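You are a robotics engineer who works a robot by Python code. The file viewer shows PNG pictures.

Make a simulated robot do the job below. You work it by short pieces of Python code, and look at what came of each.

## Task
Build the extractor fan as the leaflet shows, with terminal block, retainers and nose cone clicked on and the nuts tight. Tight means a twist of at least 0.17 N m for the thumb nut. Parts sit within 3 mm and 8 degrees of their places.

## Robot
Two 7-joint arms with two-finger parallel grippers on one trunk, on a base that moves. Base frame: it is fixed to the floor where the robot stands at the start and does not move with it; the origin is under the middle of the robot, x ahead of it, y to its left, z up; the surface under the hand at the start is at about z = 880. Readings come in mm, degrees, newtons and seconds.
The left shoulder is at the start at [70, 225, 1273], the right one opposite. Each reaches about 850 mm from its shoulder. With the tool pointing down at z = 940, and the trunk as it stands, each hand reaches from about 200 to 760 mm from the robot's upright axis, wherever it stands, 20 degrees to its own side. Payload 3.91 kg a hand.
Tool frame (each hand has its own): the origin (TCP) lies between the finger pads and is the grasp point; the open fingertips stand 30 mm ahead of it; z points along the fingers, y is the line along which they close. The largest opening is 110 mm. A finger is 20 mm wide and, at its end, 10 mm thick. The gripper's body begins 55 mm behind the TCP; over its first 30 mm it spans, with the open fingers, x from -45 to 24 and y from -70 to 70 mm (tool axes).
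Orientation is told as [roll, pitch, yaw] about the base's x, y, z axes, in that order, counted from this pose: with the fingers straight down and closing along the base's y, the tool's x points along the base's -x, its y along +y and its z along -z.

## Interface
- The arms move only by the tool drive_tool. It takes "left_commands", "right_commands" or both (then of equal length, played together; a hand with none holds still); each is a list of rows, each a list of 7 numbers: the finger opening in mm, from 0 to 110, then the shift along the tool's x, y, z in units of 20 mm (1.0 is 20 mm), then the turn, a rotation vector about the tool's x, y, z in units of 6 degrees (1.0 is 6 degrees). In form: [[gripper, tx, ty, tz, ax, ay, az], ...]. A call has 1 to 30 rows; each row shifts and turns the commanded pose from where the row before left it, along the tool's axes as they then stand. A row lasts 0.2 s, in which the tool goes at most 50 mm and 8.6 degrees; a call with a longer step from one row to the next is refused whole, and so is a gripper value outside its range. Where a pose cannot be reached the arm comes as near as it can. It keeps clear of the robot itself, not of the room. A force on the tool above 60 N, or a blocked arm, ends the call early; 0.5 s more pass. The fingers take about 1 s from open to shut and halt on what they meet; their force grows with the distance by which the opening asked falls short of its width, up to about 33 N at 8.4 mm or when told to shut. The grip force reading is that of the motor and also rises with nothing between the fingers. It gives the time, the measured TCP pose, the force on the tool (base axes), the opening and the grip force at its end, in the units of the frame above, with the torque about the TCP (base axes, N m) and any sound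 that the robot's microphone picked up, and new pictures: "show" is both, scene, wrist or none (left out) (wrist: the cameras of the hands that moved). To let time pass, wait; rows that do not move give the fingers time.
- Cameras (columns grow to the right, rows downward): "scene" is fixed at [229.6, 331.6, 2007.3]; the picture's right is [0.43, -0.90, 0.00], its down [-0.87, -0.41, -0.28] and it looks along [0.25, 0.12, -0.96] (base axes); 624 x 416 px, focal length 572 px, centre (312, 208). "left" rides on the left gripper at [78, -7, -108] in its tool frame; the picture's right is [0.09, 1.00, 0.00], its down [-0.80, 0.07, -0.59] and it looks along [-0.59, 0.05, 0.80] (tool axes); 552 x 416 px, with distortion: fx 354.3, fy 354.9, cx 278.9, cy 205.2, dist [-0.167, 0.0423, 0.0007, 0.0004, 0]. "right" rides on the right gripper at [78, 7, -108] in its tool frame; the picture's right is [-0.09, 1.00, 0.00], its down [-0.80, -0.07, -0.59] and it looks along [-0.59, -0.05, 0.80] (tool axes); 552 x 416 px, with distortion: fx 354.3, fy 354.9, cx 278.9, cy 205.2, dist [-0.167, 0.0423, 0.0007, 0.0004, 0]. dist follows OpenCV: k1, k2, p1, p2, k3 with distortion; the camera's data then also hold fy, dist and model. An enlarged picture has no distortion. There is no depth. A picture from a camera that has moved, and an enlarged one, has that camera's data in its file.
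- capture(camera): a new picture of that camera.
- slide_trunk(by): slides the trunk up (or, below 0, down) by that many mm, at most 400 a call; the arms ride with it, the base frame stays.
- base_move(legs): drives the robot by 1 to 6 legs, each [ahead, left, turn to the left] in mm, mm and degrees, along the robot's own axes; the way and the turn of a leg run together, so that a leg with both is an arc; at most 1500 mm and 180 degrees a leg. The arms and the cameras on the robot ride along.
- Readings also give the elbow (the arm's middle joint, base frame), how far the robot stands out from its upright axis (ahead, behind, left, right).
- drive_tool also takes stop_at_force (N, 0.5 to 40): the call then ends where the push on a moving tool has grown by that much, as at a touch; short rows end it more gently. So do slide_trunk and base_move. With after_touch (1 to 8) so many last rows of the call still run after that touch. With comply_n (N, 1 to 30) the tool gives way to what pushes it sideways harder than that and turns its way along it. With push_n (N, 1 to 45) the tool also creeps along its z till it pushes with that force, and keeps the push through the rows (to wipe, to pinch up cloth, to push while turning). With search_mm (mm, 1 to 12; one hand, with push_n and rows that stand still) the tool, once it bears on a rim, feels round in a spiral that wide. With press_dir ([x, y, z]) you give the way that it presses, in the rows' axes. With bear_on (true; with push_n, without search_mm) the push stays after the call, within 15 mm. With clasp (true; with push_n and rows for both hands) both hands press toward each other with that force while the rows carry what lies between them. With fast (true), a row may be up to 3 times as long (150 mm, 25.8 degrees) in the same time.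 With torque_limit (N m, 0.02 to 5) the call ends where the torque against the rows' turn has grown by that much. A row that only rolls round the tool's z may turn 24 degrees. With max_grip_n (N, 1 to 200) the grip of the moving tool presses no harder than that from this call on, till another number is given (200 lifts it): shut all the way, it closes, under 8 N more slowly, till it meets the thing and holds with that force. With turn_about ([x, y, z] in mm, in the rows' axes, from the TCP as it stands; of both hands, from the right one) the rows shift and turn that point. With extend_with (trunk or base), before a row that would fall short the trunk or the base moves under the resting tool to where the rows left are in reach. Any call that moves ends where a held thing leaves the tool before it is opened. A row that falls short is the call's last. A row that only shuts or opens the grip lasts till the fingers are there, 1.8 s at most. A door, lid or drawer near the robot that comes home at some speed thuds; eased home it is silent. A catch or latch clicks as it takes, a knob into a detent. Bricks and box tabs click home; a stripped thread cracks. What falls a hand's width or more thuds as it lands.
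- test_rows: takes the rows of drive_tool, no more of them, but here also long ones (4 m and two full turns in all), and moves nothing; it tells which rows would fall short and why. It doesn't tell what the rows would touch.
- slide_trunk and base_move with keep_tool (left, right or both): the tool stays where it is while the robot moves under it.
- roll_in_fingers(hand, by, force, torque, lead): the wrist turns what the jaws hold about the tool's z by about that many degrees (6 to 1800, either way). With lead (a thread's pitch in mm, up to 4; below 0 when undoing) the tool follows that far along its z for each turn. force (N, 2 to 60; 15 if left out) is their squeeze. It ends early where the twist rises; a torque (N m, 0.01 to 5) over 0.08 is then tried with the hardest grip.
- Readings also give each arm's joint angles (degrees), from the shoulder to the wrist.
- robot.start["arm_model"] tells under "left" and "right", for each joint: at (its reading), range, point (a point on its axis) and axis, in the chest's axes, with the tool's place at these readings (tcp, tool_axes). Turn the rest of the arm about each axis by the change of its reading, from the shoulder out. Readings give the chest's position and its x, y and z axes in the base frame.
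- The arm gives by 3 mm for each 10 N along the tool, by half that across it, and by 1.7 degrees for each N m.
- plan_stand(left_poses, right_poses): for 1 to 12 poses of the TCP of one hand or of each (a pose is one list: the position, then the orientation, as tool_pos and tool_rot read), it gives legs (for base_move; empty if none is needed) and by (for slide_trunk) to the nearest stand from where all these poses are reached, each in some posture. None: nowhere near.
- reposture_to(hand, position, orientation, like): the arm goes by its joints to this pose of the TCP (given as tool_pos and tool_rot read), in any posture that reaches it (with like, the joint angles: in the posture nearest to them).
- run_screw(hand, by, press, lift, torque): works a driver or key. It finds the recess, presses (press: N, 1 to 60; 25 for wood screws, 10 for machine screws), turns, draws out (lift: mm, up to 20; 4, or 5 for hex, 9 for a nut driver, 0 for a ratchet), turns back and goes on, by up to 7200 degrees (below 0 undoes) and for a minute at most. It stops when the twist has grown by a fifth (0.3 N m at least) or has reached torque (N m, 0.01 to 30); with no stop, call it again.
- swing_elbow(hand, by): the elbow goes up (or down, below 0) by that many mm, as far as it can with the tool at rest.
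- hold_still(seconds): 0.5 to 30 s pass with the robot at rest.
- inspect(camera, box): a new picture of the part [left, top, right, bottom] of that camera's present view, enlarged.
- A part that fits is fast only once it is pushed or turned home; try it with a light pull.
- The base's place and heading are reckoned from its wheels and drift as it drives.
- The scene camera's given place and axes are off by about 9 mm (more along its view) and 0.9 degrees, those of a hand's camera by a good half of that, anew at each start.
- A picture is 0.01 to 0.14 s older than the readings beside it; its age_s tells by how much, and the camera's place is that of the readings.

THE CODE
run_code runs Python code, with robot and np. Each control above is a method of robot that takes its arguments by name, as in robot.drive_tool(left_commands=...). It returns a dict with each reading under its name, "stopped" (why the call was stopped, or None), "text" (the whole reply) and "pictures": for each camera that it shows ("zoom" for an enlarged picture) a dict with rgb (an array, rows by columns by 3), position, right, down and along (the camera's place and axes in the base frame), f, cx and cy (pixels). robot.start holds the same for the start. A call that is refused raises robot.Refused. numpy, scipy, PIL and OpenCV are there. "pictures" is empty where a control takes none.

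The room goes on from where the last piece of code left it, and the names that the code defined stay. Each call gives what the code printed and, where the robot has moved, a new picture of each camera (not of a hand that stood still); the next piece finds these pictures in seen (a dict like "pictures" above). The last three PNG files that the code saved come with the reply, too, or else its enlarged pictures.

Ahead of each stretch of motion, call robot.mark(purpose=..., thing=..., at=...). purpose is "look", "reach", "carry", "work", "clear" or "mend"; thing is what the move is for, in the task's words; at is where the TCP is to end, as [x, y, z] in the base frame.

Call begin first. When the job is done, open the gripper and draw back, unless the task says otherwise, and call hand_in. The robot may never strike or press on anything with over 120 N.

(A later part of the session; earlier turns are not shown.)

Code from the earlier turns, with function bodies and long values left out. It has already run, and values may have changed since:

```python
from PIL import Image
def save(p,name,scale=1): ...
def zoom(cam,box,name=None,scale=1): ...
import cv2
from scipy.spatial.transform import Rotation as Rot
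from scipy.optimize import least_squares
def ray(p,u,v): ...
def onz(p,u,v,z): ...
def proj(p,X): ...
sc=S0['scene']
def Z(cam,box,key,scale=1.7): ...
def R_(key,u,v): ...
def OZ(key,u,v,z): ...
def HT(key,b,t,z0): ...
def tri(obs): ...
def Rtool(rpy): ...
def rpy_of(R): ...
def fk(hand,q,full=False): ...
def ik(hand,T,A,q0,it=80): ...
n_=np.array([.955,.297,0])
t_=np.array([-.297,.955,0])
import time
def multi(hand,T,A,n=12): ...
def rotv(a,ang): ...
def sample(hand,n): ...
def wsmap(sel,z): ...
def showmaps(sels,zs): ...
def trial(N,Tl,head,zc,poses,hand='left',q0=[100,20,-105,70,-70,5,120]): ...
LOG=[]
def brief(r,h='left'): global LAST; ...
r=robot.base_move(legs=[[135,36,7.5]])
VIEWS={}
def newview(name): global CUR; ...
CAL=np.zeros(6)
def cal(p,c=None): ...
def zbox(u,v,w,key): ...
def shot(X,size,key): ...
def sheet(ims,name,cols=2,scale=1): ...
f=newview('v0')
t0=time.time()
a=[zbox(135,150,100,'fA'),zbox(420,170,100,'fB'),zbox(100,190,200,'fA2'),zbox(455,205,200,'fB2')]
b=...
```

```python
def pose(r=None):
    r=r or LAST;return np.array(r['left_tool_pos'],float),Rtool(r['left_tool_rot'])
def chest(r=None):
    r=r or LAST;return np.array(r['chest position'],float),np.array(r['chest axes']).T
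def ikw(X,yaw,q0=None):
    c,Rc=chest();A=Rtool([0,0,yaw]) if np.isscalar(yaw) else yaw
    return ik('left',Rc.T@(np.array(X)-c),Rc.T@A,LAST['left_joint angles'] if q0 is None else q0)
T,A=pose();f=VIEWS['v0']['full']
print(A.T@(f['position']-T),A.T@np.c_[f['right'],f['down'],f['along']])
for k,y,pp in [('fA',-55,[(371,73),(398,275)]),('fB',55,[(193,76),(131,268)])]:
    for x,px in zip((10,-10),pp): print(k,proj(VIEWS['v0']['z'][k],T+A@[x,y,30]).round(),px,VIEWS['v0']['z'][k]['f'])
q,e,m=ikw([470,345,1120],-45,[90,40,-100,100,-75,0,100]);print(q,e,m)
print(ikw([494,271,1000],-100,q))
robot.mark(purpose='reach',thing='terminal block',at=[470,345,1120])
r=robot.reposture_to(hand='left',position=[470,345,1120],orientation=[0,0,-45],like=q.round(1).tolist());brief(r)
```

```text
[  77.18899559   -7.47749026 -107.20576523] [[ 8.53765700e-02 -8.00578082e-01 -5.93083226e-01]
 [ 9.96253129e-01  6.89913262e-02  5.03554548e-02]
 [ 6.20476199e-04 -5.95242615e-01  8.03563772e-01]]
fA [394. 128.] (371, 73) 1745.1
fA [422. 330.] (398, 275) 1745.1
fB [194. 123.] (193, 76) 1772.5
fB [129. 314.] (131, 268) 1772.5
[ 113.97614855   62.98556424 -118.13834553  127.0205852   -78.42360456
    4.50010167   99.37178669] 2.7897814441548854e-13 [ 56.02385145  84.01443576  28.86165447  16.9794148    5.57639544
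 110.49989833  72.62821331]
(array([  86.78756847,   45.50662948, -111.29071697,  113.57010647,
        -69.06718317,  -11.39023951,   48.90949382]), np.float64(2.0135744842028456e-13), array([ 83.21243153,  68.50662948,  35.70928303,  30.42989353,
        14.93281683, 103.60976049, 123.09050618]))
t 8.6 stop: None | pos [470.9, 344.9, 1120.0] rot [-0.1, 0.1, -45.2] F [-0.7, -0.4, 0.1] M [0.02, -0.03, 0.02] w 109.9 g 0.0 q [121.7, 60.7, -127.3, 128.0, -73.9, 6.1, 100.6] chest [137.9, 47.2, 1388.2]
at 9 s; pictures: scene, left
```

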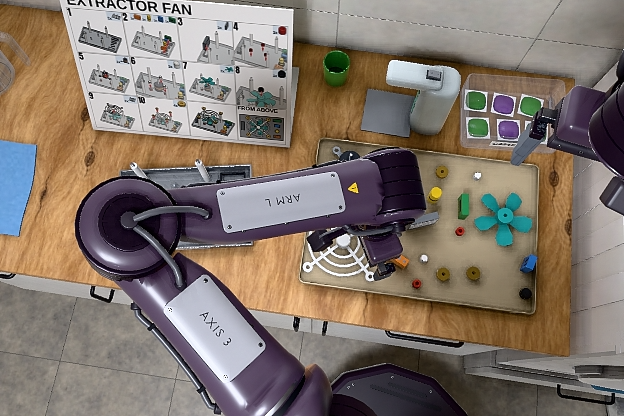

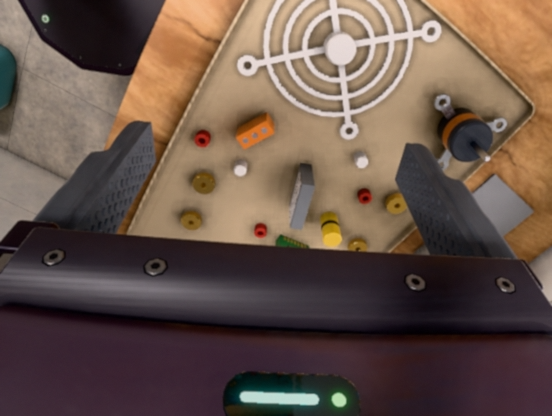

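```python
f=newview('v1');T,A=pose()
print(A.T@(f['position']-T),A.T@np.c_[f['right'],f['down'],f['along']])
px=dict(sp1=(202,138),n1=(203,182),n2=(191,220),re1=(240,168),sp2=(260,230),re2=(361,160),sp3=(364,196),gA=(247,66),gB=(349,131),gD=(431,31),gK=(341,49),mA=(442,102),orange=(255,130),grey=(303,195),yellow=(330,229),motor=(468,135))
o=[zbox(u,v,100 if k in('grey','motor') else 70,k) for k,(u,v) in px.items()]
sheet(o,'a.png',4,0.7)
print([ (k,round(p['f'])) for k,p in VIEWS['v1']['z'].items()])
```

```text
[  77.24332518   -6.11463551 -108.15484246] [[ 8.83996805e-02 -8.00647854e-01 -5.92508569e-01]
 [ 9.96081631e-01  7.05621006e-02  5.33881547e-02]
 [-8.84203100e-04 -5.94922359e-01  8.03675146e-01]]
[('sp1', 2670), ('n1', 2710), ('n2', 2695), ('re1', 2756), ('sp2', 2776), ('re2', 2684), ('sp3', 2702), ('gA', 2534), ('gB', 2666), ('gD', 2182), ('gK', 2430), ('mA', 2380), ('orange', 2712), ('grey', 1938), ('yellow', 2754), ('motor', 1625)]
at 9 s; pictures: a.png
```

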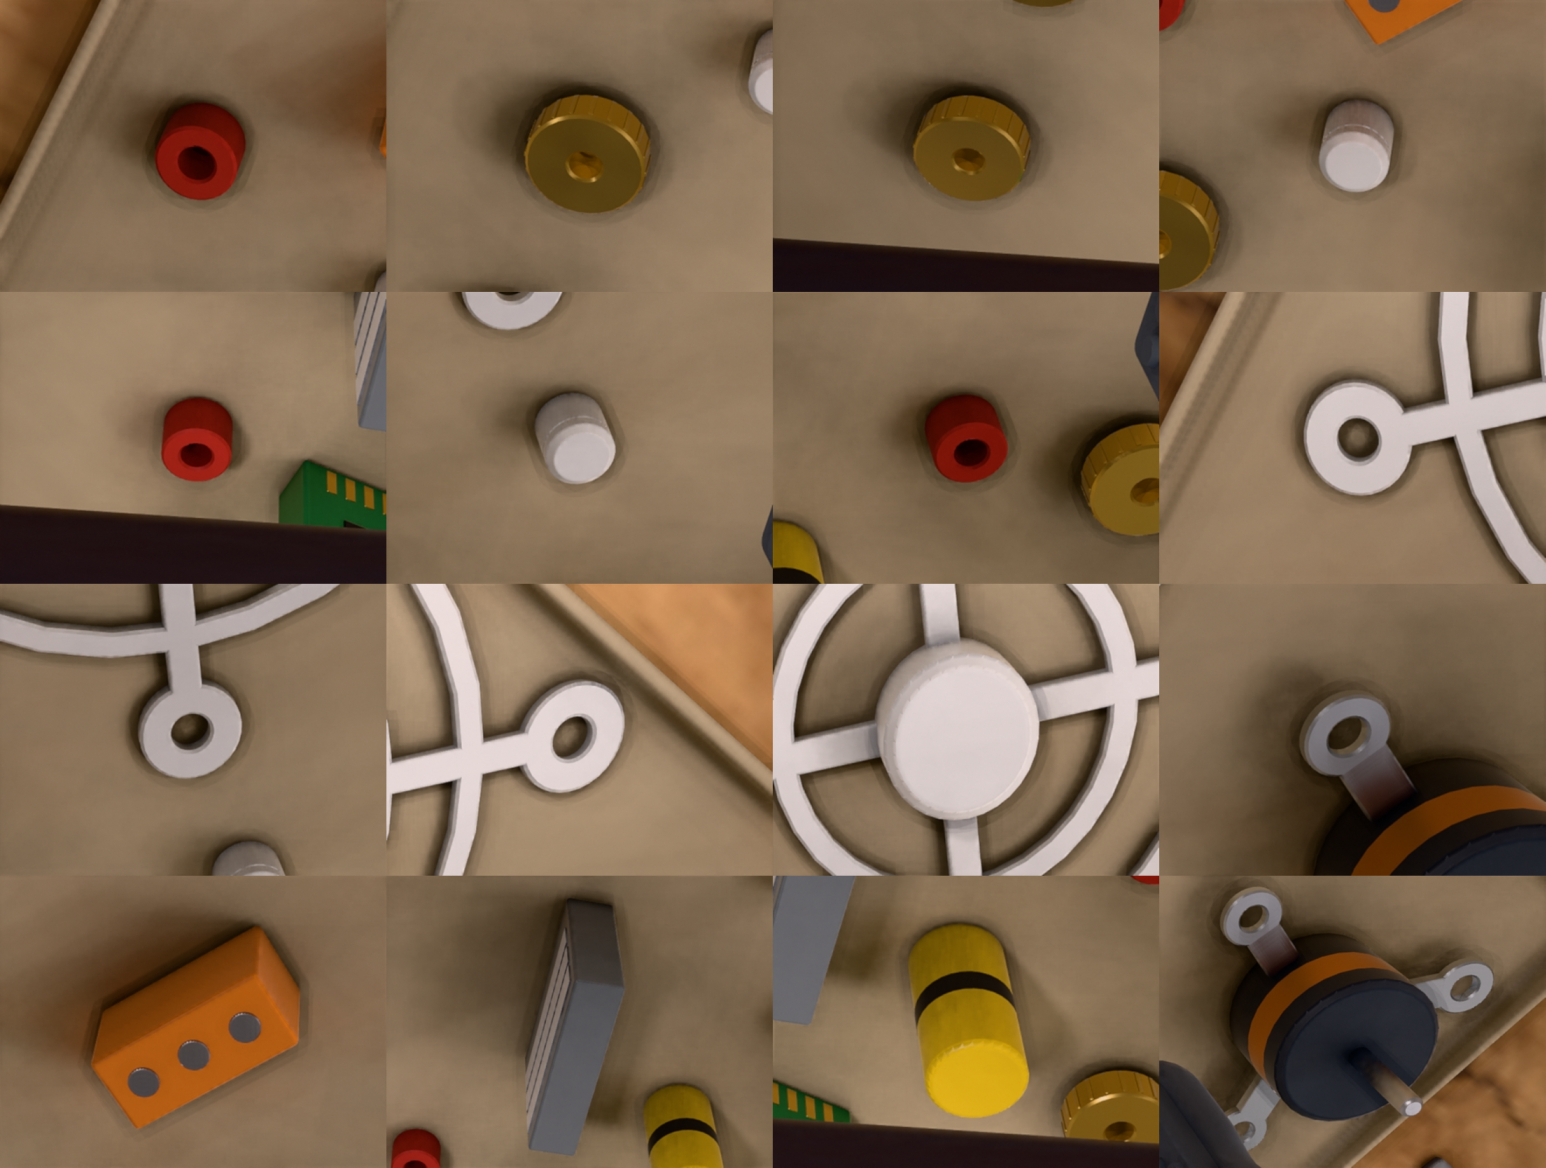

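```python
CMD=dict(p=np.array([470,345,1120.]),e=np.array([0,0,-45.]),g=110.)
def mkrows(wps,smooth=2.0):
    """wps: (pos, yaw|rpy, grip[, mm per row]); None keeps the value"""
    cur=np.r_[CMD['p'],CMD['e'],CMD['g']];K=[cur];ts=[0.]
    for w in wps:
        n=K[-1].copy()
        if w[0] is not None: n[:3]=w[0]
        if w[1] is not None: n[3:6]=[n[3],n[4],w[1]] if np.isscalar(w[1]) else w[1]
        if w[2] is not None: n[6]=w[2]
        v=w[3] if len(w)>3 else 46.
        d=max(np.linalg.norm(n[:3]-K[-1][:3])/v,np.linalg.norm(n[3:6]-K[-1][3:6])/8.2,abs(n[6]-K[-1][6])/22,0.01)
        K.append(n);ts.append(ts[-1]+d)
    K=np.array(K);ts=np.array(ts);N=int(np.ceil(ts[-1]+smooth-1e-6));ts=ts*(N-smooth)/ts[-1]
    S=[]
    for k in range(1,N+1):
        tt=k-np.linspace(0,smooth,21);S.append([np.interp(tt,ts,K[:,j]).mean() for j in range(7)])
    S=np.array(S);rows=[];p=cur[:3];R=Rtool(cur[3:6])
    for s in S:
        R2=Rtool(s[3:6]);rows.append([float(np.clip(s[6],0,110)),*(R.T@(s[:3]-p)/20).tolist(),*(np.degrees(Rot.from_matrix(R.T@R2).as_rotvec())/6).tolist()]);p=s[:3];R=R2
    return rows,S
def sync():
    T,A=pose();e=rpy_of(A);e[2]+=360*round((CMD['e'][2]-e[2])/360);CMD['p']=T;CMD['e']=e
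def go(wps,smooth=2.0,test=False,tail=0,**kw):
    rows,S=mkrows(wps,smooth);rows+=[[rows[-1][0],0,0,0,0,0,0]]*tail
    if test:
        print(len(rows),'rows:',robot.test_rows(left_commands=rows[:30])['text']);return S
    r=robot.drive_tool(left_commands=rows,**kw);brief(r)
    CMD['g']=S[-1][6]
    if r['stopped'] or 'push_n' in kw: 
        CMD['e']=S[-1][3:6].copy();sync()
    else:
        CMD['p']=S[-1][:3].copy();CMD['e']=S[-1][3:6].copy();print('   meas-cmd',(pose()[0]-CMD['p']).round(1))
    return r
def VZ(view,key,u,v,z):
    return onz(cal(VIEWS[view]['z'][key]),u,v,z)
a=VZ('v1','orange',143/.7,(1082-876)/.7,906);b=VZ('v1','orange',245/.7,(1027-876)/.7,906)
print(a,b,np.degrees(np.arctan2(*(a-b)[1::-1])))
c=(a+b)/2;yaw=np.degrees(np.arctan2(*(a-b)[1::-1]))
go([([c[0],c[1],985],yaw,36)],test=True)
robot.mark(purpose='reach',thing='terminal block',at=[c[0],c[1],985])
r=go([([c[0],c[1],985],yaw,36)])
```

```text
[510.85831332 268.1598375  906.        ] [514.84839361 289.93605367 906.        ] -100.3831912678781
9 rows: every row is in reach
t 11.0 stop: None | pos [512.2, 279.5, 985.2] rot [0.2, -0.1, -100.4] F [-0.1, 0.3, 0.4] M [0.0, 0.04, 0.0] w 36.3 g 0.0 q [94.5, 41.0, -124.0, 110.0, -59.2, -7.1, 48.2] chest [138.2, 47.0, 1390.1]
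   >> left joints allow a turn about the tool's z of: [230.0, -130.0]
   meas-cmd [-0.7  0.5  0.2]
at 11 s; pictures: scene, left
```

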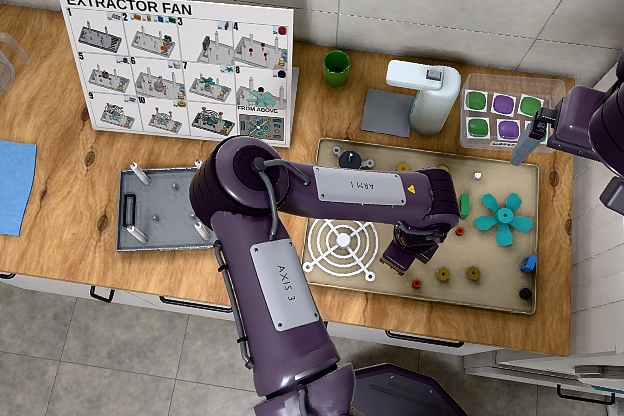

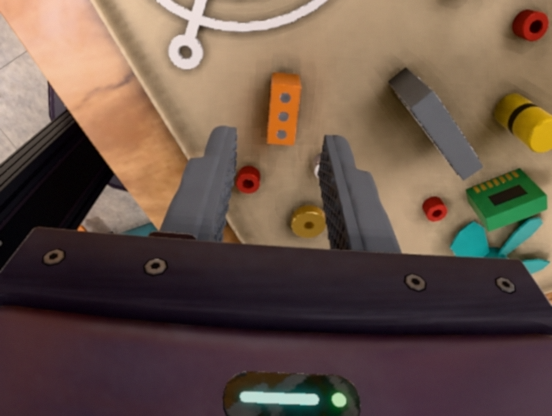

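```python
f=newview('v2');T,A=pose()
print(A.T@(f['position']-T),A.T@np.c_[f['right'],f['down'],f['along']])
px=dict(sp1=(247,180),n1=(308,221),sp2=(434,209),sp3=(531,25),gA=(186,52),orange=(284,108),fA=(222,150),fB=(335,160),yellow=(520,122),grey=(435,122),green=(506,198))
o=[zbox(u,v,dict(grey=170,orange=120,green=120,yellow=100,fA=90,fB=90).get(k,70),k) for k,(u,v) in px.items()]
sheet(o,'a.png',3,1)
```

```text
[  77.80529416   -6.21328382 -107.15830022] [[ 0.08995272 -0.80090925 -0.59199155]
 [ 0.99593241  0.07171135  0.05455469]
 [-0.00128056 -0.59445636  0.80412977]]
at 11 s; pictures: a.png
```

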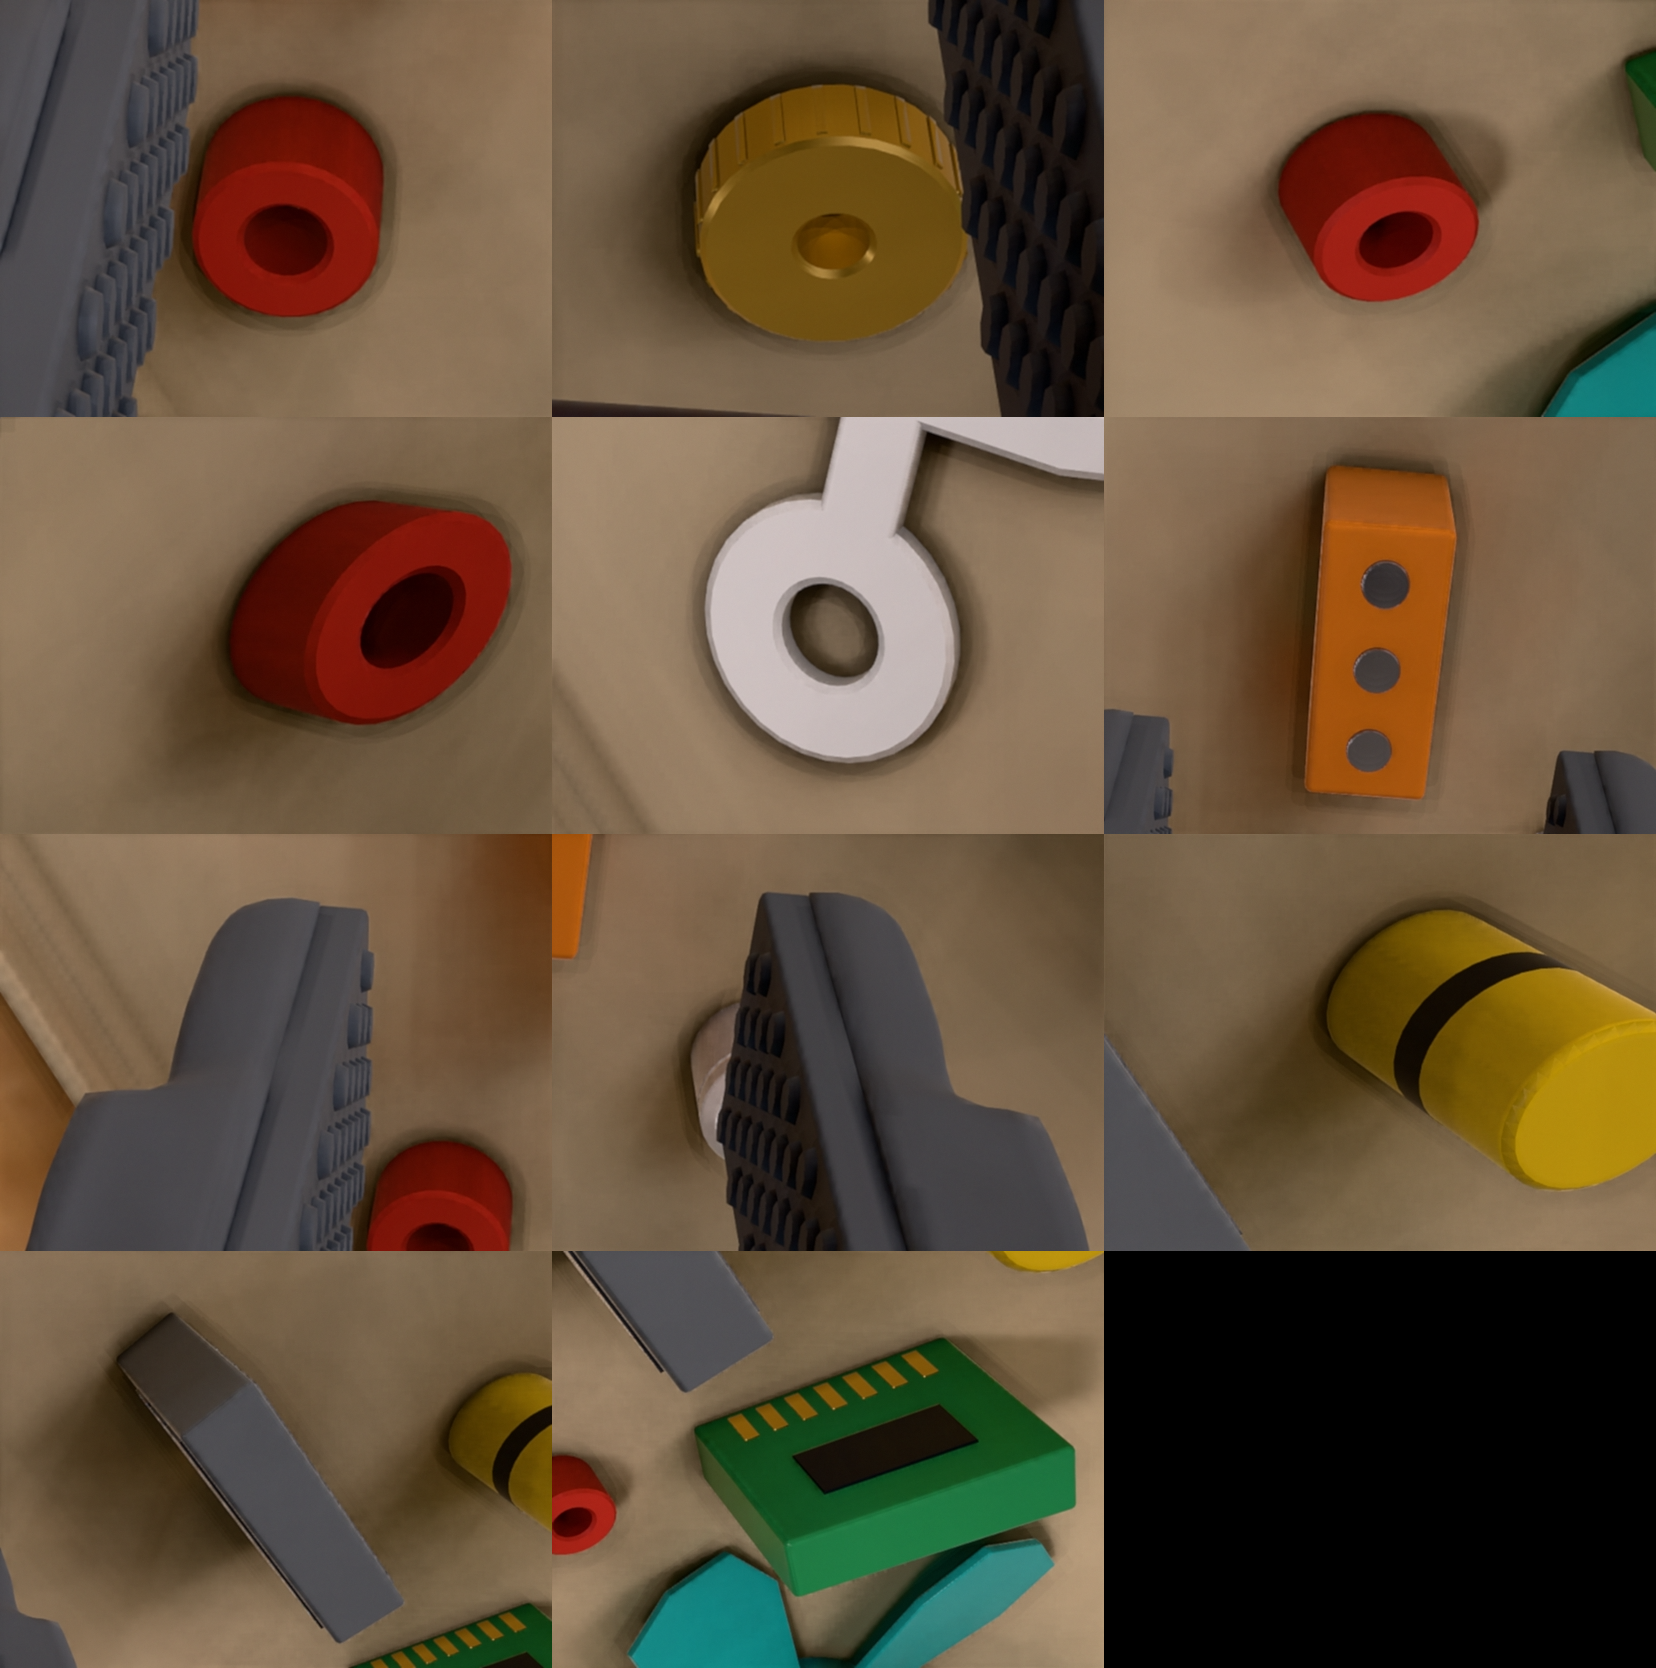

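```python
OBS=[]
def ob(view,key,**kw):
    for n,(u,v) in kw.items(): OBS.append((view,key,n,float(u),float(v)))
ob('v0','guard',gA=(116,89),gC=(404,66),gB=(192,361),gD=(442,345),gK=(286,237))
ob('v0','front',n2=(123,261),n1=(241,226),sp1=(328,151),re1=(355,277),o1=(419,244),o2=(446,255),o3=(472,265))
ob('v0','motor',re2=(121,82),n3=(119,270),mA=(421,124),mB=(306,265),mC=(509,294),mS=(388,324))
ob('v0','fan',sp2=(394,162))
def t7(u,v): return ((u+.5)/.7-.5)%552,((v+.5)/.7-.5)%417
for k,uv in dict(sp1=(197,163),n1=(584,167),n2=(968,161),re1=(1355,168),sp2=(197,453),re2=(581,458),sp3=(972,452),gA=(1358,438),gB=(190,732),gD=(574,737),gK=(966,742),mA=(1345,735)).items(): ob('v1',k,**{k:t7(*uv)})
ob('v1','orange',o1=t7(143,1082),o2=t7(193,1055),o3=t7(245,1027))
ob('v1','motor',mC=t7(1465,985),mB=t7(1247,1128),mS=t7(1413,1108))
ob('v2','sp1',sp1=(286,243));ob('v2','n1',n1=(281,247));ob('v2','sp2',sp2=(294,241));ob('v2','sp3',sp3=(412,201));ob('v2','gA',gA=(277,218));ob('v2','orange',o3=(282,168),o2=(273,253),o1=(265,333))
FOBS=[('v0','fA',-1,110,371,73),('v0','fB',1,110,193,76),('v2','fA',-1,36,367,76),('v2','fB',1,36,211,60)]
MT=np.array([77.6,-6.8,-107.7]);MR=Rot.from_matrix(np.array([[0.0882,-0.8008,-0.5924],[0.9961,0.0706,0.0528],[0,-0.5947,0.8039]])).as_matrix()
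def intool(p):
    q=dict(p);q['position']=MT.copy();q['right'],q['down'],q['along']=MR.T;return q
def bundle(sp=0.5,sr=0.1,usef=True,verbose=True):
    from collections import Counter
    cnt=Counter(n for n,v in {(o[2],o[0]) for o in OBS});names=sorted(n for n in cnt if cnt[n]>1);ob_=[o for o in OBS if o[2] in names]
    vs=sorted({o[0] for o in ob_})
    X0=[tri([ray(cal(VIEWS[o[0]]['z'][o[1]]),o[3],o[4]) for o in ob_ if o[2]==n])[0] for n in names]
    x0=np.r_[CAL,np.zeros(6*len(vs)),np.ravel(X0),0,0,0]
    def res(x,det=False):
        c=x[:6];dv=x[6:6+6*len(vs)].reshape(-1,6);X=x[6+6*len(vs):-3].reshape(-1,3);out=[];cache={}
        for v,k,n,u,w in ob_:
            if (v,k) not in cache: cache[v,k]=cal(VIEWS[v]['z'][k],c+dv[vs.index(v)])
            p=cache[v,k];P_=X[names.index(n)];d=(P_-p['position'])@p['along']
            out+=list((proj(p,P_)-[u,w])*d/p['f']/0.2)
        if det: return np.array(out).reshape(-1,2)*.2
        if usef:
            for v,k,s,wd,u,w in FOBS:
                p=cal(intool(VIEWS[v]['z'][k]),c);P_=np.array([10+x[-3],s*(wd/2+x[-2]),30+x[-1]])
                out+=list((proj(p,P_)-[u,w])*150/p['f']/0.2)
        return np.r_[out,(dv/([sp]*3+[sr]*3)).ravel(),c/([4]*3+[.5]*3),x[-3:]/[.6,1,.6]]
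    s=least_squares(res,x0,loss='soft_l1',f_scale=2);x=s.x;cov=np.linalg.inv(s.jac.T@s.jac)
    X=dict(zip(names,x[6+6*len(vs):-3].reshape(-1,3)));dv=dict(zip(vs,x[6:6+6*len(vs)].reshape(-1,6)))
    if verbose:
        print('cal',x[:6].round(2),'sd',np.sqrt(np.diag(cov))[:6].round(2),'finger',x[-3:].round(2),'cost',round(s.cost,1))
        for v in vs: print(v,dv[v].round(2))
        e=res(x,True);print('rms',np.sqrt((e**2).mean()).round(3),[(o[0],o[2],r.round(2).tolist()) for o,r in zip(ob_,e) if np.abs(r).max()>.4])
        print({n:X[n].round(1).tolist() for n in names})
    return x[:6],dv,X
bundle(usef=False);c,dv,XB=bundle();bundle(0.01,0.002);
```

```text
cal [-1.14  4.21  2.9   0.08  0.12 -0.19] sd [1.4  2.86 3.71 0.15 0.27 0.35] finger [0. 0. 0.] cost 42.5
v0 [ 0.06  0.12 -0.04 -0.02  0.03 -0.05]
v1 [-0.09 -0.24  0.31  0.04 -0.04  0.07]
v2 [ 0.01  0.18 -0.22 -0.01  0.01 -0.02]
rms 0.241 [('v0', 're1', [-0.57, 0.24]), ('v0', 're2', [-0.21, 0.51]), ('v1', 're1', [0.12, -1.42]), ('v1', 'sp2', [-0.2, 0.58]), ('v1', 're2', [-0.09, -0.79]), ('v1', 'mB', [0.04, 0.43])]
{'gA': [462.4, 312.7, 887.5], 'gB': [582.2, 347.9, 882.9], 'gD': [544.4, 466.6, 887.7], 'gK': [505.6, 390.0, 896.9], 'mA': [610.1, 441.6, 893.6], 'mB': [668.7, 409.6, 905.1], 'mC': [671.2, 482.7, 895.8], 'mS': [654.0, 444.2, 952.9], 'n1': [526.3, 187.4, 897.0], 'n2': [553.8, 134.5, 895.7], 'o1': [513.1, 265.6, 907.9], 'o2': [514.9, 276.6, 908.6], 'o3': [516.9, 287.3, 908.5], 're1': [543.8, 226.4, 883.9], 're2': [618.3, 339.1, 892.3], 'sp1': [487.4, 226.2, 895.5], 'sp2': [621.7, 188.0, 894.1], 'sp3': [661.6, 316.9, 893.0]}
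cal [-0.28  4.65  0.89 -0.01  0.09 -0.15] sd [0.43 0.71 0.9  0.12 0.15 0.12] finger [-0.34  0.99  0.04] cost 44.1
v0 [ 0.12  0.25 -0.03 -0.05  0.03 -0.09]
v1 [-0.14 -0.16  0.42  0.02 -0.03  0.07]
v2 [-0.13  0.14 -0.2   0.   -0.01 -0.02]
rms 0.244 [('v0', 're1', [-0.56, 0.25]), ('v0', 're2', [-0.21, 0.51]), ('v1', 're1', [0.11, -1.47]), ('v1', 'sp2', [-0.16, 0.54]), ('v1', 're2', [-0.09, -0.79]), ('v1', 'mB', [0.04, 0.45])]
{'gA': [462.9, 313.1, 888.8], 'gB': [583.0, 348.3, 884.3], 'gD': [545.1, 467.3, 889.0], 'gK': [506.1, 390.5, 898.4], 'mA': [611.0, 442.2, 895.0], 'mB': [669.9, 410.0, 906.5], 'mC': [672.5, 483.3, 896.9], 'mS': [654.8, 444.8, 954.6], 'n1': [526.8, 187.6, 898.6], 'n2': [553.9, 135.3, 898.4], 'o1': [513.6, 265.9, 909.2], 'o2': [515.5, 276.9, 909.8], 'o3': [517.5, 287.6, 909.7], 're1': [543.8, 227.3, 886.9], 're2': [619.3, 339.4, 893.6], 'sp1': [487.9, 226.4, 897.0], 'sp2': [622.4, 188.1, 895.8], 'sp3': [661.7, 317.4, 895.5]}
cal [-0.92  4.55  0.4   0.04  0.39 -0.62] sd [0.2  0.6  0.79 0.05 0.07 0.07] finger [-0.    1.09  0.04] cost 62.1
v0 [ 0.  0.  0. -0.  0. -0.]
v1 [-0. -0.  0.  0. -0.  0.]
v2 [ 0. -0. -0.  0.  0.  0.]
rms 0.273 [('v0', 're1', [-0.56, 0.25]), ('v0', 're2', [-0.21, 0.5]), ('v0', 'sp2', [0.53, -0.13]), ('v1', 're1', [0.11, -1.54]), ('v1', 'sp2', [-0.54, 0.27]), ('v1', 're2', [-0.09, -0.77]), ('v1', 'mB', [0.05, 0.62])]
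{'gA': [462.9, 313.3, 889.2], 'gB': [580.5, 350.5, 888.9], 'gD': [542.5, 468.1, 891.9], 'gK': [504.7, 391.4, 900.8], 'mA': [607.9, 443.8, 898.5], 'mB': [666.1, 412.4, 910.5], 'mC': [668.3, 485.1, 900.6], 'mS': [651.3, 446.8, 957.6], 'n1': [527.9, 188.4, 898.9], 'n2': [556.5, 134.9, 896.6], 'o1': [514.0, 266.7, 909.8], 'o2': [515.8, 277.7, 910.4], 'o3': [517.6, 288.4, 910.3], 're1': [547.5, 224.9, 879.9], 're2': [615.8, 342.2, 899.1], 'sp1': [488.7, 226.9, 897.4], 'sp2': [623.3, 190.1, 896.3], 'sp3': [669.1, 317.5, 885.3]}
at 11 s; pictures: none, as the robot has not moved
```

```python
from scipy.ndimage import gaussian_filter1d
from scipy.spatial import ConvexHull
def lab(p):
    if '_lab' not in p:
        L=cv2.cvtColor(np.asarray(p['rgb']).astype('uint8'),cv2.COLOR_RGB2LAB).astype('float32');p['_lab']=cv2.GaussianBlur(L,(0,0),0.8)
    return p['_lab']
def edges(p,pts,nrm,rg,wt=(1,2,2)):
    L=lab(p);s=np.arange(-rg-2,rg+2.01,.5);tn=nrm[:,::-1]*[1,-1];pr=0
    for o in (-1.5,0,1.5):
        M=(pts[:,None]+o*tn[:,None]+s[None,:,None]*nrm[:,None]).astype('float32')
        pr=pr+cv2.remap(L,M[...,0],M[...,1],cv2.INTER_LINEAR,borderMode=cv2.BORDER_REPLICATE)/3
    g=np.linalg.norm(gaussian_filter1d(pr*np.array(wt),1.2,axis=1,order=1),axis=2)*2
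    k=np.argmax((g*np.exp(-.5*(s/rg)**2))[:,2:-2],1)+2;i=np.arange(len(pts))
    for _ in range(3): k=np.clip(k+(g[i,k+1]>g[i,k])-(g[i,k-1]>g[i,k])*1,1,len(s)-2)
    a,b,c=g[i,k-1],g[i,k],g[i,k+1];d=np.clip((a-c)/(2*(a-2*b+c)-1e-9),-1,1)
    q=pts+(s[k]+.5*d)[:,None]*nrm;H,W=L.shape[:2]
    ok=(b>1.0)&(q[:,0]>2)&(q[:,0]<W-3)&(q[:,1]>2)&(q[:,1]<H-3)&(np.abs(s[k])<rg+1)
    return q,ok
def ring(c,r,z,n=72):
    a=np.linspace(0,2*np.pi,n,endpoint=False);return np.c_[c[0]+r*np.cos(a),c[1]+r*np.sin(a),np.full(n,z)]
def hullpts(p,X,n=90):
    U=proj(p,X);U=U[ConvexHull(U).vertices];U=np.vstack([U,U[:1]]);d=np.r_[0,np.cumsum(np.linalg.norm(np.diff(U,axis=0),axis=1))]
    t=(np.arange(n)+.5)/n*d[-1];pts=np.c_[np.interp(t,d,U[:,0]),np.interp(t,d,U[:,1])];j=np.searchsorted(d,t)-1
    tn=U[j+1]-U[j];tn/=np.linalg.norm(tn,axis=1)[:,None];return pts,tn[:,::-1]*[1,-1]
def dirs(p,q): return np.array(p['along'])+((q[:,:1]-p['cx'])*p['right']+(q[:,1:]-p['cy'])*p['down'])/p['f']
def cylres(p,q,m):
    x,y,r,zb,zt=m;D=dirs(p,q);o=p['position'];s=D[:,:2]/D[:,2:]
    a=o[:2]-[x,y]-s*o[2];z=np.clip(-(a*s).sum(1)/(s*s).sum(1),min(zb,zt),max(zb,zt))
    return np.linalg.norm(a+s*z[:,None],axis=1)-r
def cylpts(p,m,n=90): return hullpts(p,np.vstack([ring(m,m[2],m[3]),ring(m,m[2],m[4])]),n)
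def fitcyl(p0,m,free=(0,1),rgs=(1.5,.8,.4,.25),c=None,mask=None,wt=(1,2,2),raw=False):
    p=p0 if raw else cal(p0,c);lab(p0);p['_lab']=p0['_lab'];m=np.array(m,float);free=list(free)
    k=p['f']/((np.r_[m[:2],m[4]]-p['position'])@p['along'])
    for rg in rgs:
        pts,nr=cylpts(p,m);q,ok=edges(p,pts,nr,max(2,rg*k),wt)
        if mask is not None: ok&=mask(pts)
        q=q[ok]
        def F(x):
            mm=m.copy();mm[free]=x;return np.r_[cylres(p,q,mm),(x-m[free])*0.02]
        m[free]=least_squares(F,m[free],loss='cauchy',f_scale=rg/5).x
    e=cylres(p,q,m);inl=np.abs(e)<.15
    return m,q[inl],(round(inl.sum()/90,2),round(float(np.sqrt((e[inl]**2).mean())),3))
def draw(p,pts=(),lines=(),txt=None,im=None):
    im=np.ascontiguousarray(np.asarray(p['rgb']).astype('uint8')) .copy() if im is None else im
    for L in lines: cv2.polylines(im,[np.round(np.asarray(L)*16).astype('int32')],True,(0,255,255),1,cv2.LINE_AA,4)
    for q in pts: cv2.circle(im,tuple(np.round(np.asarray(q)*16).astype(int).tolist()),20,(0,255,0),-1,cv2.LINE_AA,4)
    if txt: cv2.putText(im,txt,(4,18),0,.6,(255,255,255),2)
    return im
CAL=c.copy()
shape=dict(sp=(6.8,888,897),n=(11.5,888,897),re=(6.3,888,900),g=(8,887,889),o=(2.7,909.5,910),m=(6.5,895,897),gK=(12,888,900))
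def shp(n): return shape.get(n) or shape[n[:-1]]
ims=[];FIT={}
for v,k,n,u,w in OBS:
    if n in('mS','gK','mA','mB','mC'): continue
    r,zb,zt=shp(n);p=VIEWS[v]['z'][k];X=onz(cal(p),u,w,zt)
    m,q,st=fitcyl(p,[X[0],X[1],r,zb,zt],free=(0,1,2) if n[0] in 'go' else (0,1,2,3))
    FIT[v,n]=(k,m,q);print(v,n,m.round(2),st)
    cu=proj(cal(p),[m[0],m[1],(m[3]+m[4])/2]);R=np.abs(cylpts(cal(p),m)[0]-cu).max()*1.2
    im=draw(p,q);M=np.array([[90/R,0,90-cu[0]*90/R],[0,90/R,90-cu[1]*90/R]]);im=cv2.warpAffine(im,M,(180,180));cv2.putText(im,v+n,(2,14),0,.5,(255,255,255),1);ims.append(im)
sheet(ims,'a.png',8)
```

```text
v0 gA [462.14 312.84   9.51 887.   889.  ] (np.float64(0.72), 0.067)
v0 gC [426.29 431.21   9.7  887.   889.  ] (np.float64(0.78), 0.072)
v0 gB [580.57 348.78   9.46 887.   889.  ] (np.float64(0.67), 0.076)
v0 gD [544.71 467.1    9.49 887.   889.  ] (np.float64(0.69), 0.06)
v0 n2 [553.13 134.29  12.41 889.46 897.  ] (np.float64(0.84), 0.066)
v0 n1 [525.81 186.6   12.47 889.68 897.  ] (np.float64(0.79), 0.064)
v0 sp1 [486.56 225.98   7.85 886.32 897.  ] (np.float64(0.83), 0.037)
v0 re1 [537.77 232.9    6.96 886.65 900.  ] (np.float64(0.66), 0.048)
v0 o1 [512.52 265.78   2.79 909.5  910.  ] (np.float64(1.0), 0.025)
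v0 o2 [514.47 276.57   2.79 909.5  910.  ] (np.float64(1.0), 0.023)
v0 o3 [516.39 287.36   2.8  909.5  910.  ] (np.float64(1.0), 0.019)
v0 re2 [614.58 340.42   6.92 887.39 900.  ] (np.float64(0.87), 0.053)
v0 n3 [693.29 341.51  12.5  889.76 897.  ] (np.float64(0.88), 0.053)
v0 sp2 [620.73 188.42   7.86 886.3  897.  ] (np.float64(1.0), 0.029)
v1 sp1 [487.96 226.28   7.94 886.35 897.  ] (np.float64(1.0), 0.03)
v1 n1 [527.2  187.03  12.57 889.95 897.  ] (np.float64(0.87), 0.069)
v1 n2 [554.73 134.54  12.45 889.33 897.  ] (np.float64(0.89), 0.054)
v1 re1 [539.19 233.18   6.95 887.44 900.  ] (np.float64(1.0), 0.027)
v1 sp2 [622.1  188.86   7.92 886.17 897.  ] (np.float64(0.93), 0.028)
v1 re2 [615.57 340.61   6.93 887.29 900.  ] (np.float64(1.0), 0.032)
v1 sp3 [660.93 317.59   7.94 886.22 897.  ] (np.float64(0.99), 0.017)
v1 gA [463.47 313.15   9.62 887.   889.  ] (np.float64(0.72), 0.061)
v1 gB [581.71 349.26   9.55 887.   889.  ] (np.float64(0.72), 0.07)
v1 gD [545.65 467.26   9.58 887.   889.  ] (np.float64(0.71), 0.064)
v1 o1 [513.89 266.04   2.87 909.5  910.  ] (np.float64(1.0), 0.038)
v1 o2 [515.81 276.82   2.88 909.5  910.  ] (np.float64(1.0), 0.037)
v1 o3 [517.72 287.59   2.88 909.5  910.  ] (np.float64(1.0), 0.029)
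v2 sp1 [488.1  226.66   7.9  886.36 897.  ] (np.float64(1.0), 0.018)
v2 n1 [527.04 187.36  12.51 889.7  897.  ] (np.float64(0.88), 0.053)
v2 sp2 [621.51 189.33   7.88 886.29 897.  ] (np.float64(1.0), 0.026)
v2 sp3 [660.28 317.44   7.92 886.3  897.  ] (np.float64(1.0), 0.017)
v2 gA [463.16 313.07   9.73 887.   889.  ] (np.float64(0.69), 0.071)
v2 o3 [517.53 287.72   2.87 909.5  910.  ] (np.float64(1.0), 0.02)
v2 o2 [515.64 277.02   2.86 909.5  910.  ] (np.float64(1.0), 0.023)
v2 o1 [513.74 266.31   2.86 909.5  910.  ] (np.float64(1.0), 0.021)
at 11 s; pictures: a.png
```

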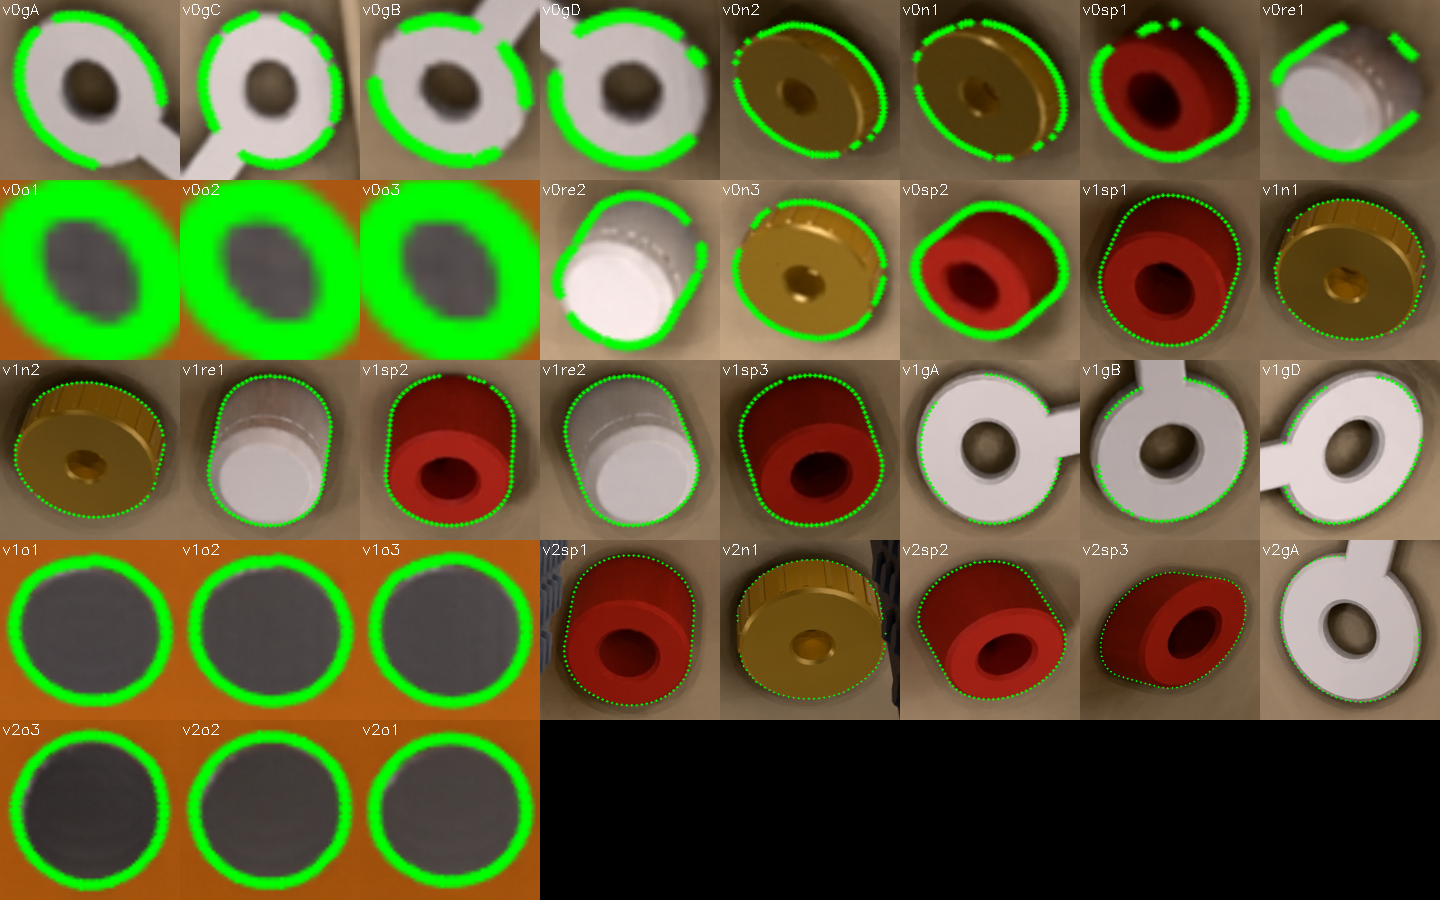

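```python
OBS=[]
def addobs(v,k,n,m):
    p=cal(VIEWS[v]['z'][k]);u,w=proj(p,[m[0],m[1],(m[3]+m[4])/2]);OBS.append((v,k,n,float(u),float(w)))
for (v,n),(k,m,q) in FIT.items(): addobs(v,k,n,m)
import re
def cls(n): return 'g' if n in('gA','gB','gC','gD') else re.sub(r'\d$','',n)
def bundle(sp=0.5,sr=0.1,usef=True,verbose=True,sg=0.08):
    from collections import Counter
    cnt=Counter(n for n,v in {(o[2],o[0]) for o in OBS});names=sorted(n for n in cnt if cnt[n]>1);ob_=[o for o in OBS if o[2] in names]
    vs=sorted({o[0] for o in ob_});cl=sorted({cls(n) for n in names})
    X0=np.array([tri([ray(cal(VIEWS[o[0]]['z'][o[1]]),o[3],o[4]) for o in ob_ if o[2]==n])[0] for n in names])
    ci=np.array([cl.index(cls(n)) for n in names]);z0=[np.median(X0[ci==i,2]) for i in range(len(cl))]
    nv=6+6*len(vs);nx=nv+2*len(names)
    x0=np.r_[CAL,np.zeros(6*len(vs)),X0[:,:2].ravel(),z0,0,0,0,0,0]
    # per-observation arrays
    PP=[cal(VIEWS[o[0]]['z'][o[1]],np.zeros(6)) for o in ob_];Rn=np.array([np.c_[p['right'],p['down'],p['along']] for p in PP]);On=np.array([p['position'] for p in PP])
    UV=np.array([[(o[3]-p['cx'])/p['f'],(o[4]-p['cy'])/p['f']] for o,p in zip(ob_,PP)]);vi=np.array([vs.index(o[0]) for o in ob_]);ni=np.array([names.index(o[2]) for o in ob_])
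    def pts(x):
        XY=x[nv:nx].reshape(-1,2);return np.c_[XY,x[nx:-5][ci]+(XY-[500,400])@x[-5:-3]/1000]
    def res(x,det=False):
        c=x[:6];dv=x[6:nv].reshape(-1,6);cc=c+dv[vi];L=np.einsum('nji,nj->ni',Rn,pts(x)[ni]-On)-cc[:,:3]
        L=Rot.from_rotvec(np.radians(cc[:,3:])).inv().apply(L);e=L[:,:2]-UV*L[:,2:]
        if det: return e
        out=list(e.ravel()/sg)
        if usef:
            for v,k,s,wd,u,w in FOBS:
                p=cal(intool(VIEWS[v]['z'][k]),c);P_=np.array([10+x[-3],s*(wd/2+x[-2]),30+x[-1]])
                out+=list((proj(p,P_)-[u,w])*150/p['f']/0.2)
        return np.r_[out,(dv/([sp]*3+[sr]*3)).ravel(),c/([4]*3+[.5]*3),x[-3:]/[.6,1,.6],x[-5:-3]/2]
    s=least_squares(res,x0,loss='soft_l1',f_scale=2);x=s.x;cov=np.linalg.inv(s.jac.T@s.jac)
    X=dict(zip(names,pts(x)));dv=dict(zip(vs,x[6:nv].reshape(-1,6)))
    if verbose:
        print('cal',x[:6].round(2),'sd',np.sqrt(np.diag(cov))[:6].round(2),'finger',x[-3:].round(2),'tilt',x[-5:-3].round(1),'cost',round(s.cost,1))
        for v in vs: print('  ',v,dv[v].round(2))
        e=res(x,True);print('rms',np.sqrt((e**2).mean()).round(3),[(o[0],o[2],r.round(2).tolist()) for o,r in zip(ob_,e) if np.abs(r).max()>.25])
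        print({n:X[n].round(1).tolist() for n in names})
    return x[:6],dv,X
c,dv,XB=bundle();bundle(0.01,0.002);
```

```text
cal [-0.4   4.68  0.77  0.03  0.13 -0.16] sd [0.33 0.61 0.85 0.08 0.12 0.11] finger [-0.23  1.01  0.04] tilt [ 0.3 -0.4] cost 8.2
   v0 [ 0.15  0.32  0.19 -0.05  0.02 -0.05]
   v1 [-0.42 -0.21 -0.05  0.01  0.01  0.03]
   v2 [ 0.09  0.07 -0.02  0.03 -0.03 -0.03]
rms 0.033 []
{'gA': [463.0, 313.1, 887.3], 'gB': [581.5, 349.4, 887.3], 'gD': [545.4, 467.7, 887.2], 'n1': [527.2, 186.4, 891.8], 'n2': [554.6, 134.0, 891.8], 'o1': [513.7, 265.8, 908.4], 'o2': [515.7, 276.6, 908.3], 'o3': [517.6, 287.4, 908.3], 're1': [539.6, 232.2, 890.7], 're2': [616.8, 340.4, 890.6], 'sp1': [487.9, 225.6, 889.7], 'sp2': [622.5, 188.2, 889.8], 'sp3': [661.7, 317.4, 889.7]}
cal [-1.56  4.13 -0.91 -0.01  0.61 -0.72] sd [0.19 0.61 0.79 0.03 0.04 0.03] finger [0.55 1.36 0.05] tilt [2.1 0.8] cost 41.9
   v0 [ 0.  0.  0. -0.  0. -0.]
   v1 [-0.01 -0.    0.    0.   -0.    0.  ]
   v2 [ 0. -0. -0.  0.  0.  0.]
rms 0.076 [('v1', 'sp3', [-0.32, -0.03])]
{'gA': [462.9, 314.0, 889.2], 'gB': [580.5, 351.7, 889.5], 'gD': [543.1, 469.3, 889.5], 'n1': [528.4, 188.4, 893.8], 'n2': [556.5, 136.5, 893.8], 'o1': [514.0, 267.6, 910.5], 'o2': [515.8, 278.4, 910.5], 'o3': [517.5, 289.1, 910.5], 're1': [540.1, 234.6, 893.3], 're2': [615.5, 343.4, 893.5], 'sp1': [488.7, 227.1, 891.7], 'sp2': [623.4, 191.5, 891.9], 'sp3': [660.5, 320.8, 892.1]}
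at 11 s; pictures: none, as the robot has not moved
```

```python
CAL=c.copy()
Z('scene',[216,168,256,208],'s_sl1');Z('scene',[216,204,256,244],'s_sl2')
im=VIEWS['v0']['z']['plR']['rgb'][30:400,60:330];im=(255*(im/255.)**.55).astype('uint8')
Image.fromarray(cv2.resize(im,None,fx=3,fy=3,interpolation=cv2.INTER_CUBIC)).save('a.png')
for k in ('s_sl1','s_sl2'):
    im=np.array(Image.open(k+'.png'));Image.fromarray((255*(im/255.)**.55).astype('uint8')).save(k+'.png')
```

```text
at 11 s; pictures: a.png, s_sl1.png, s_sl2.png
```

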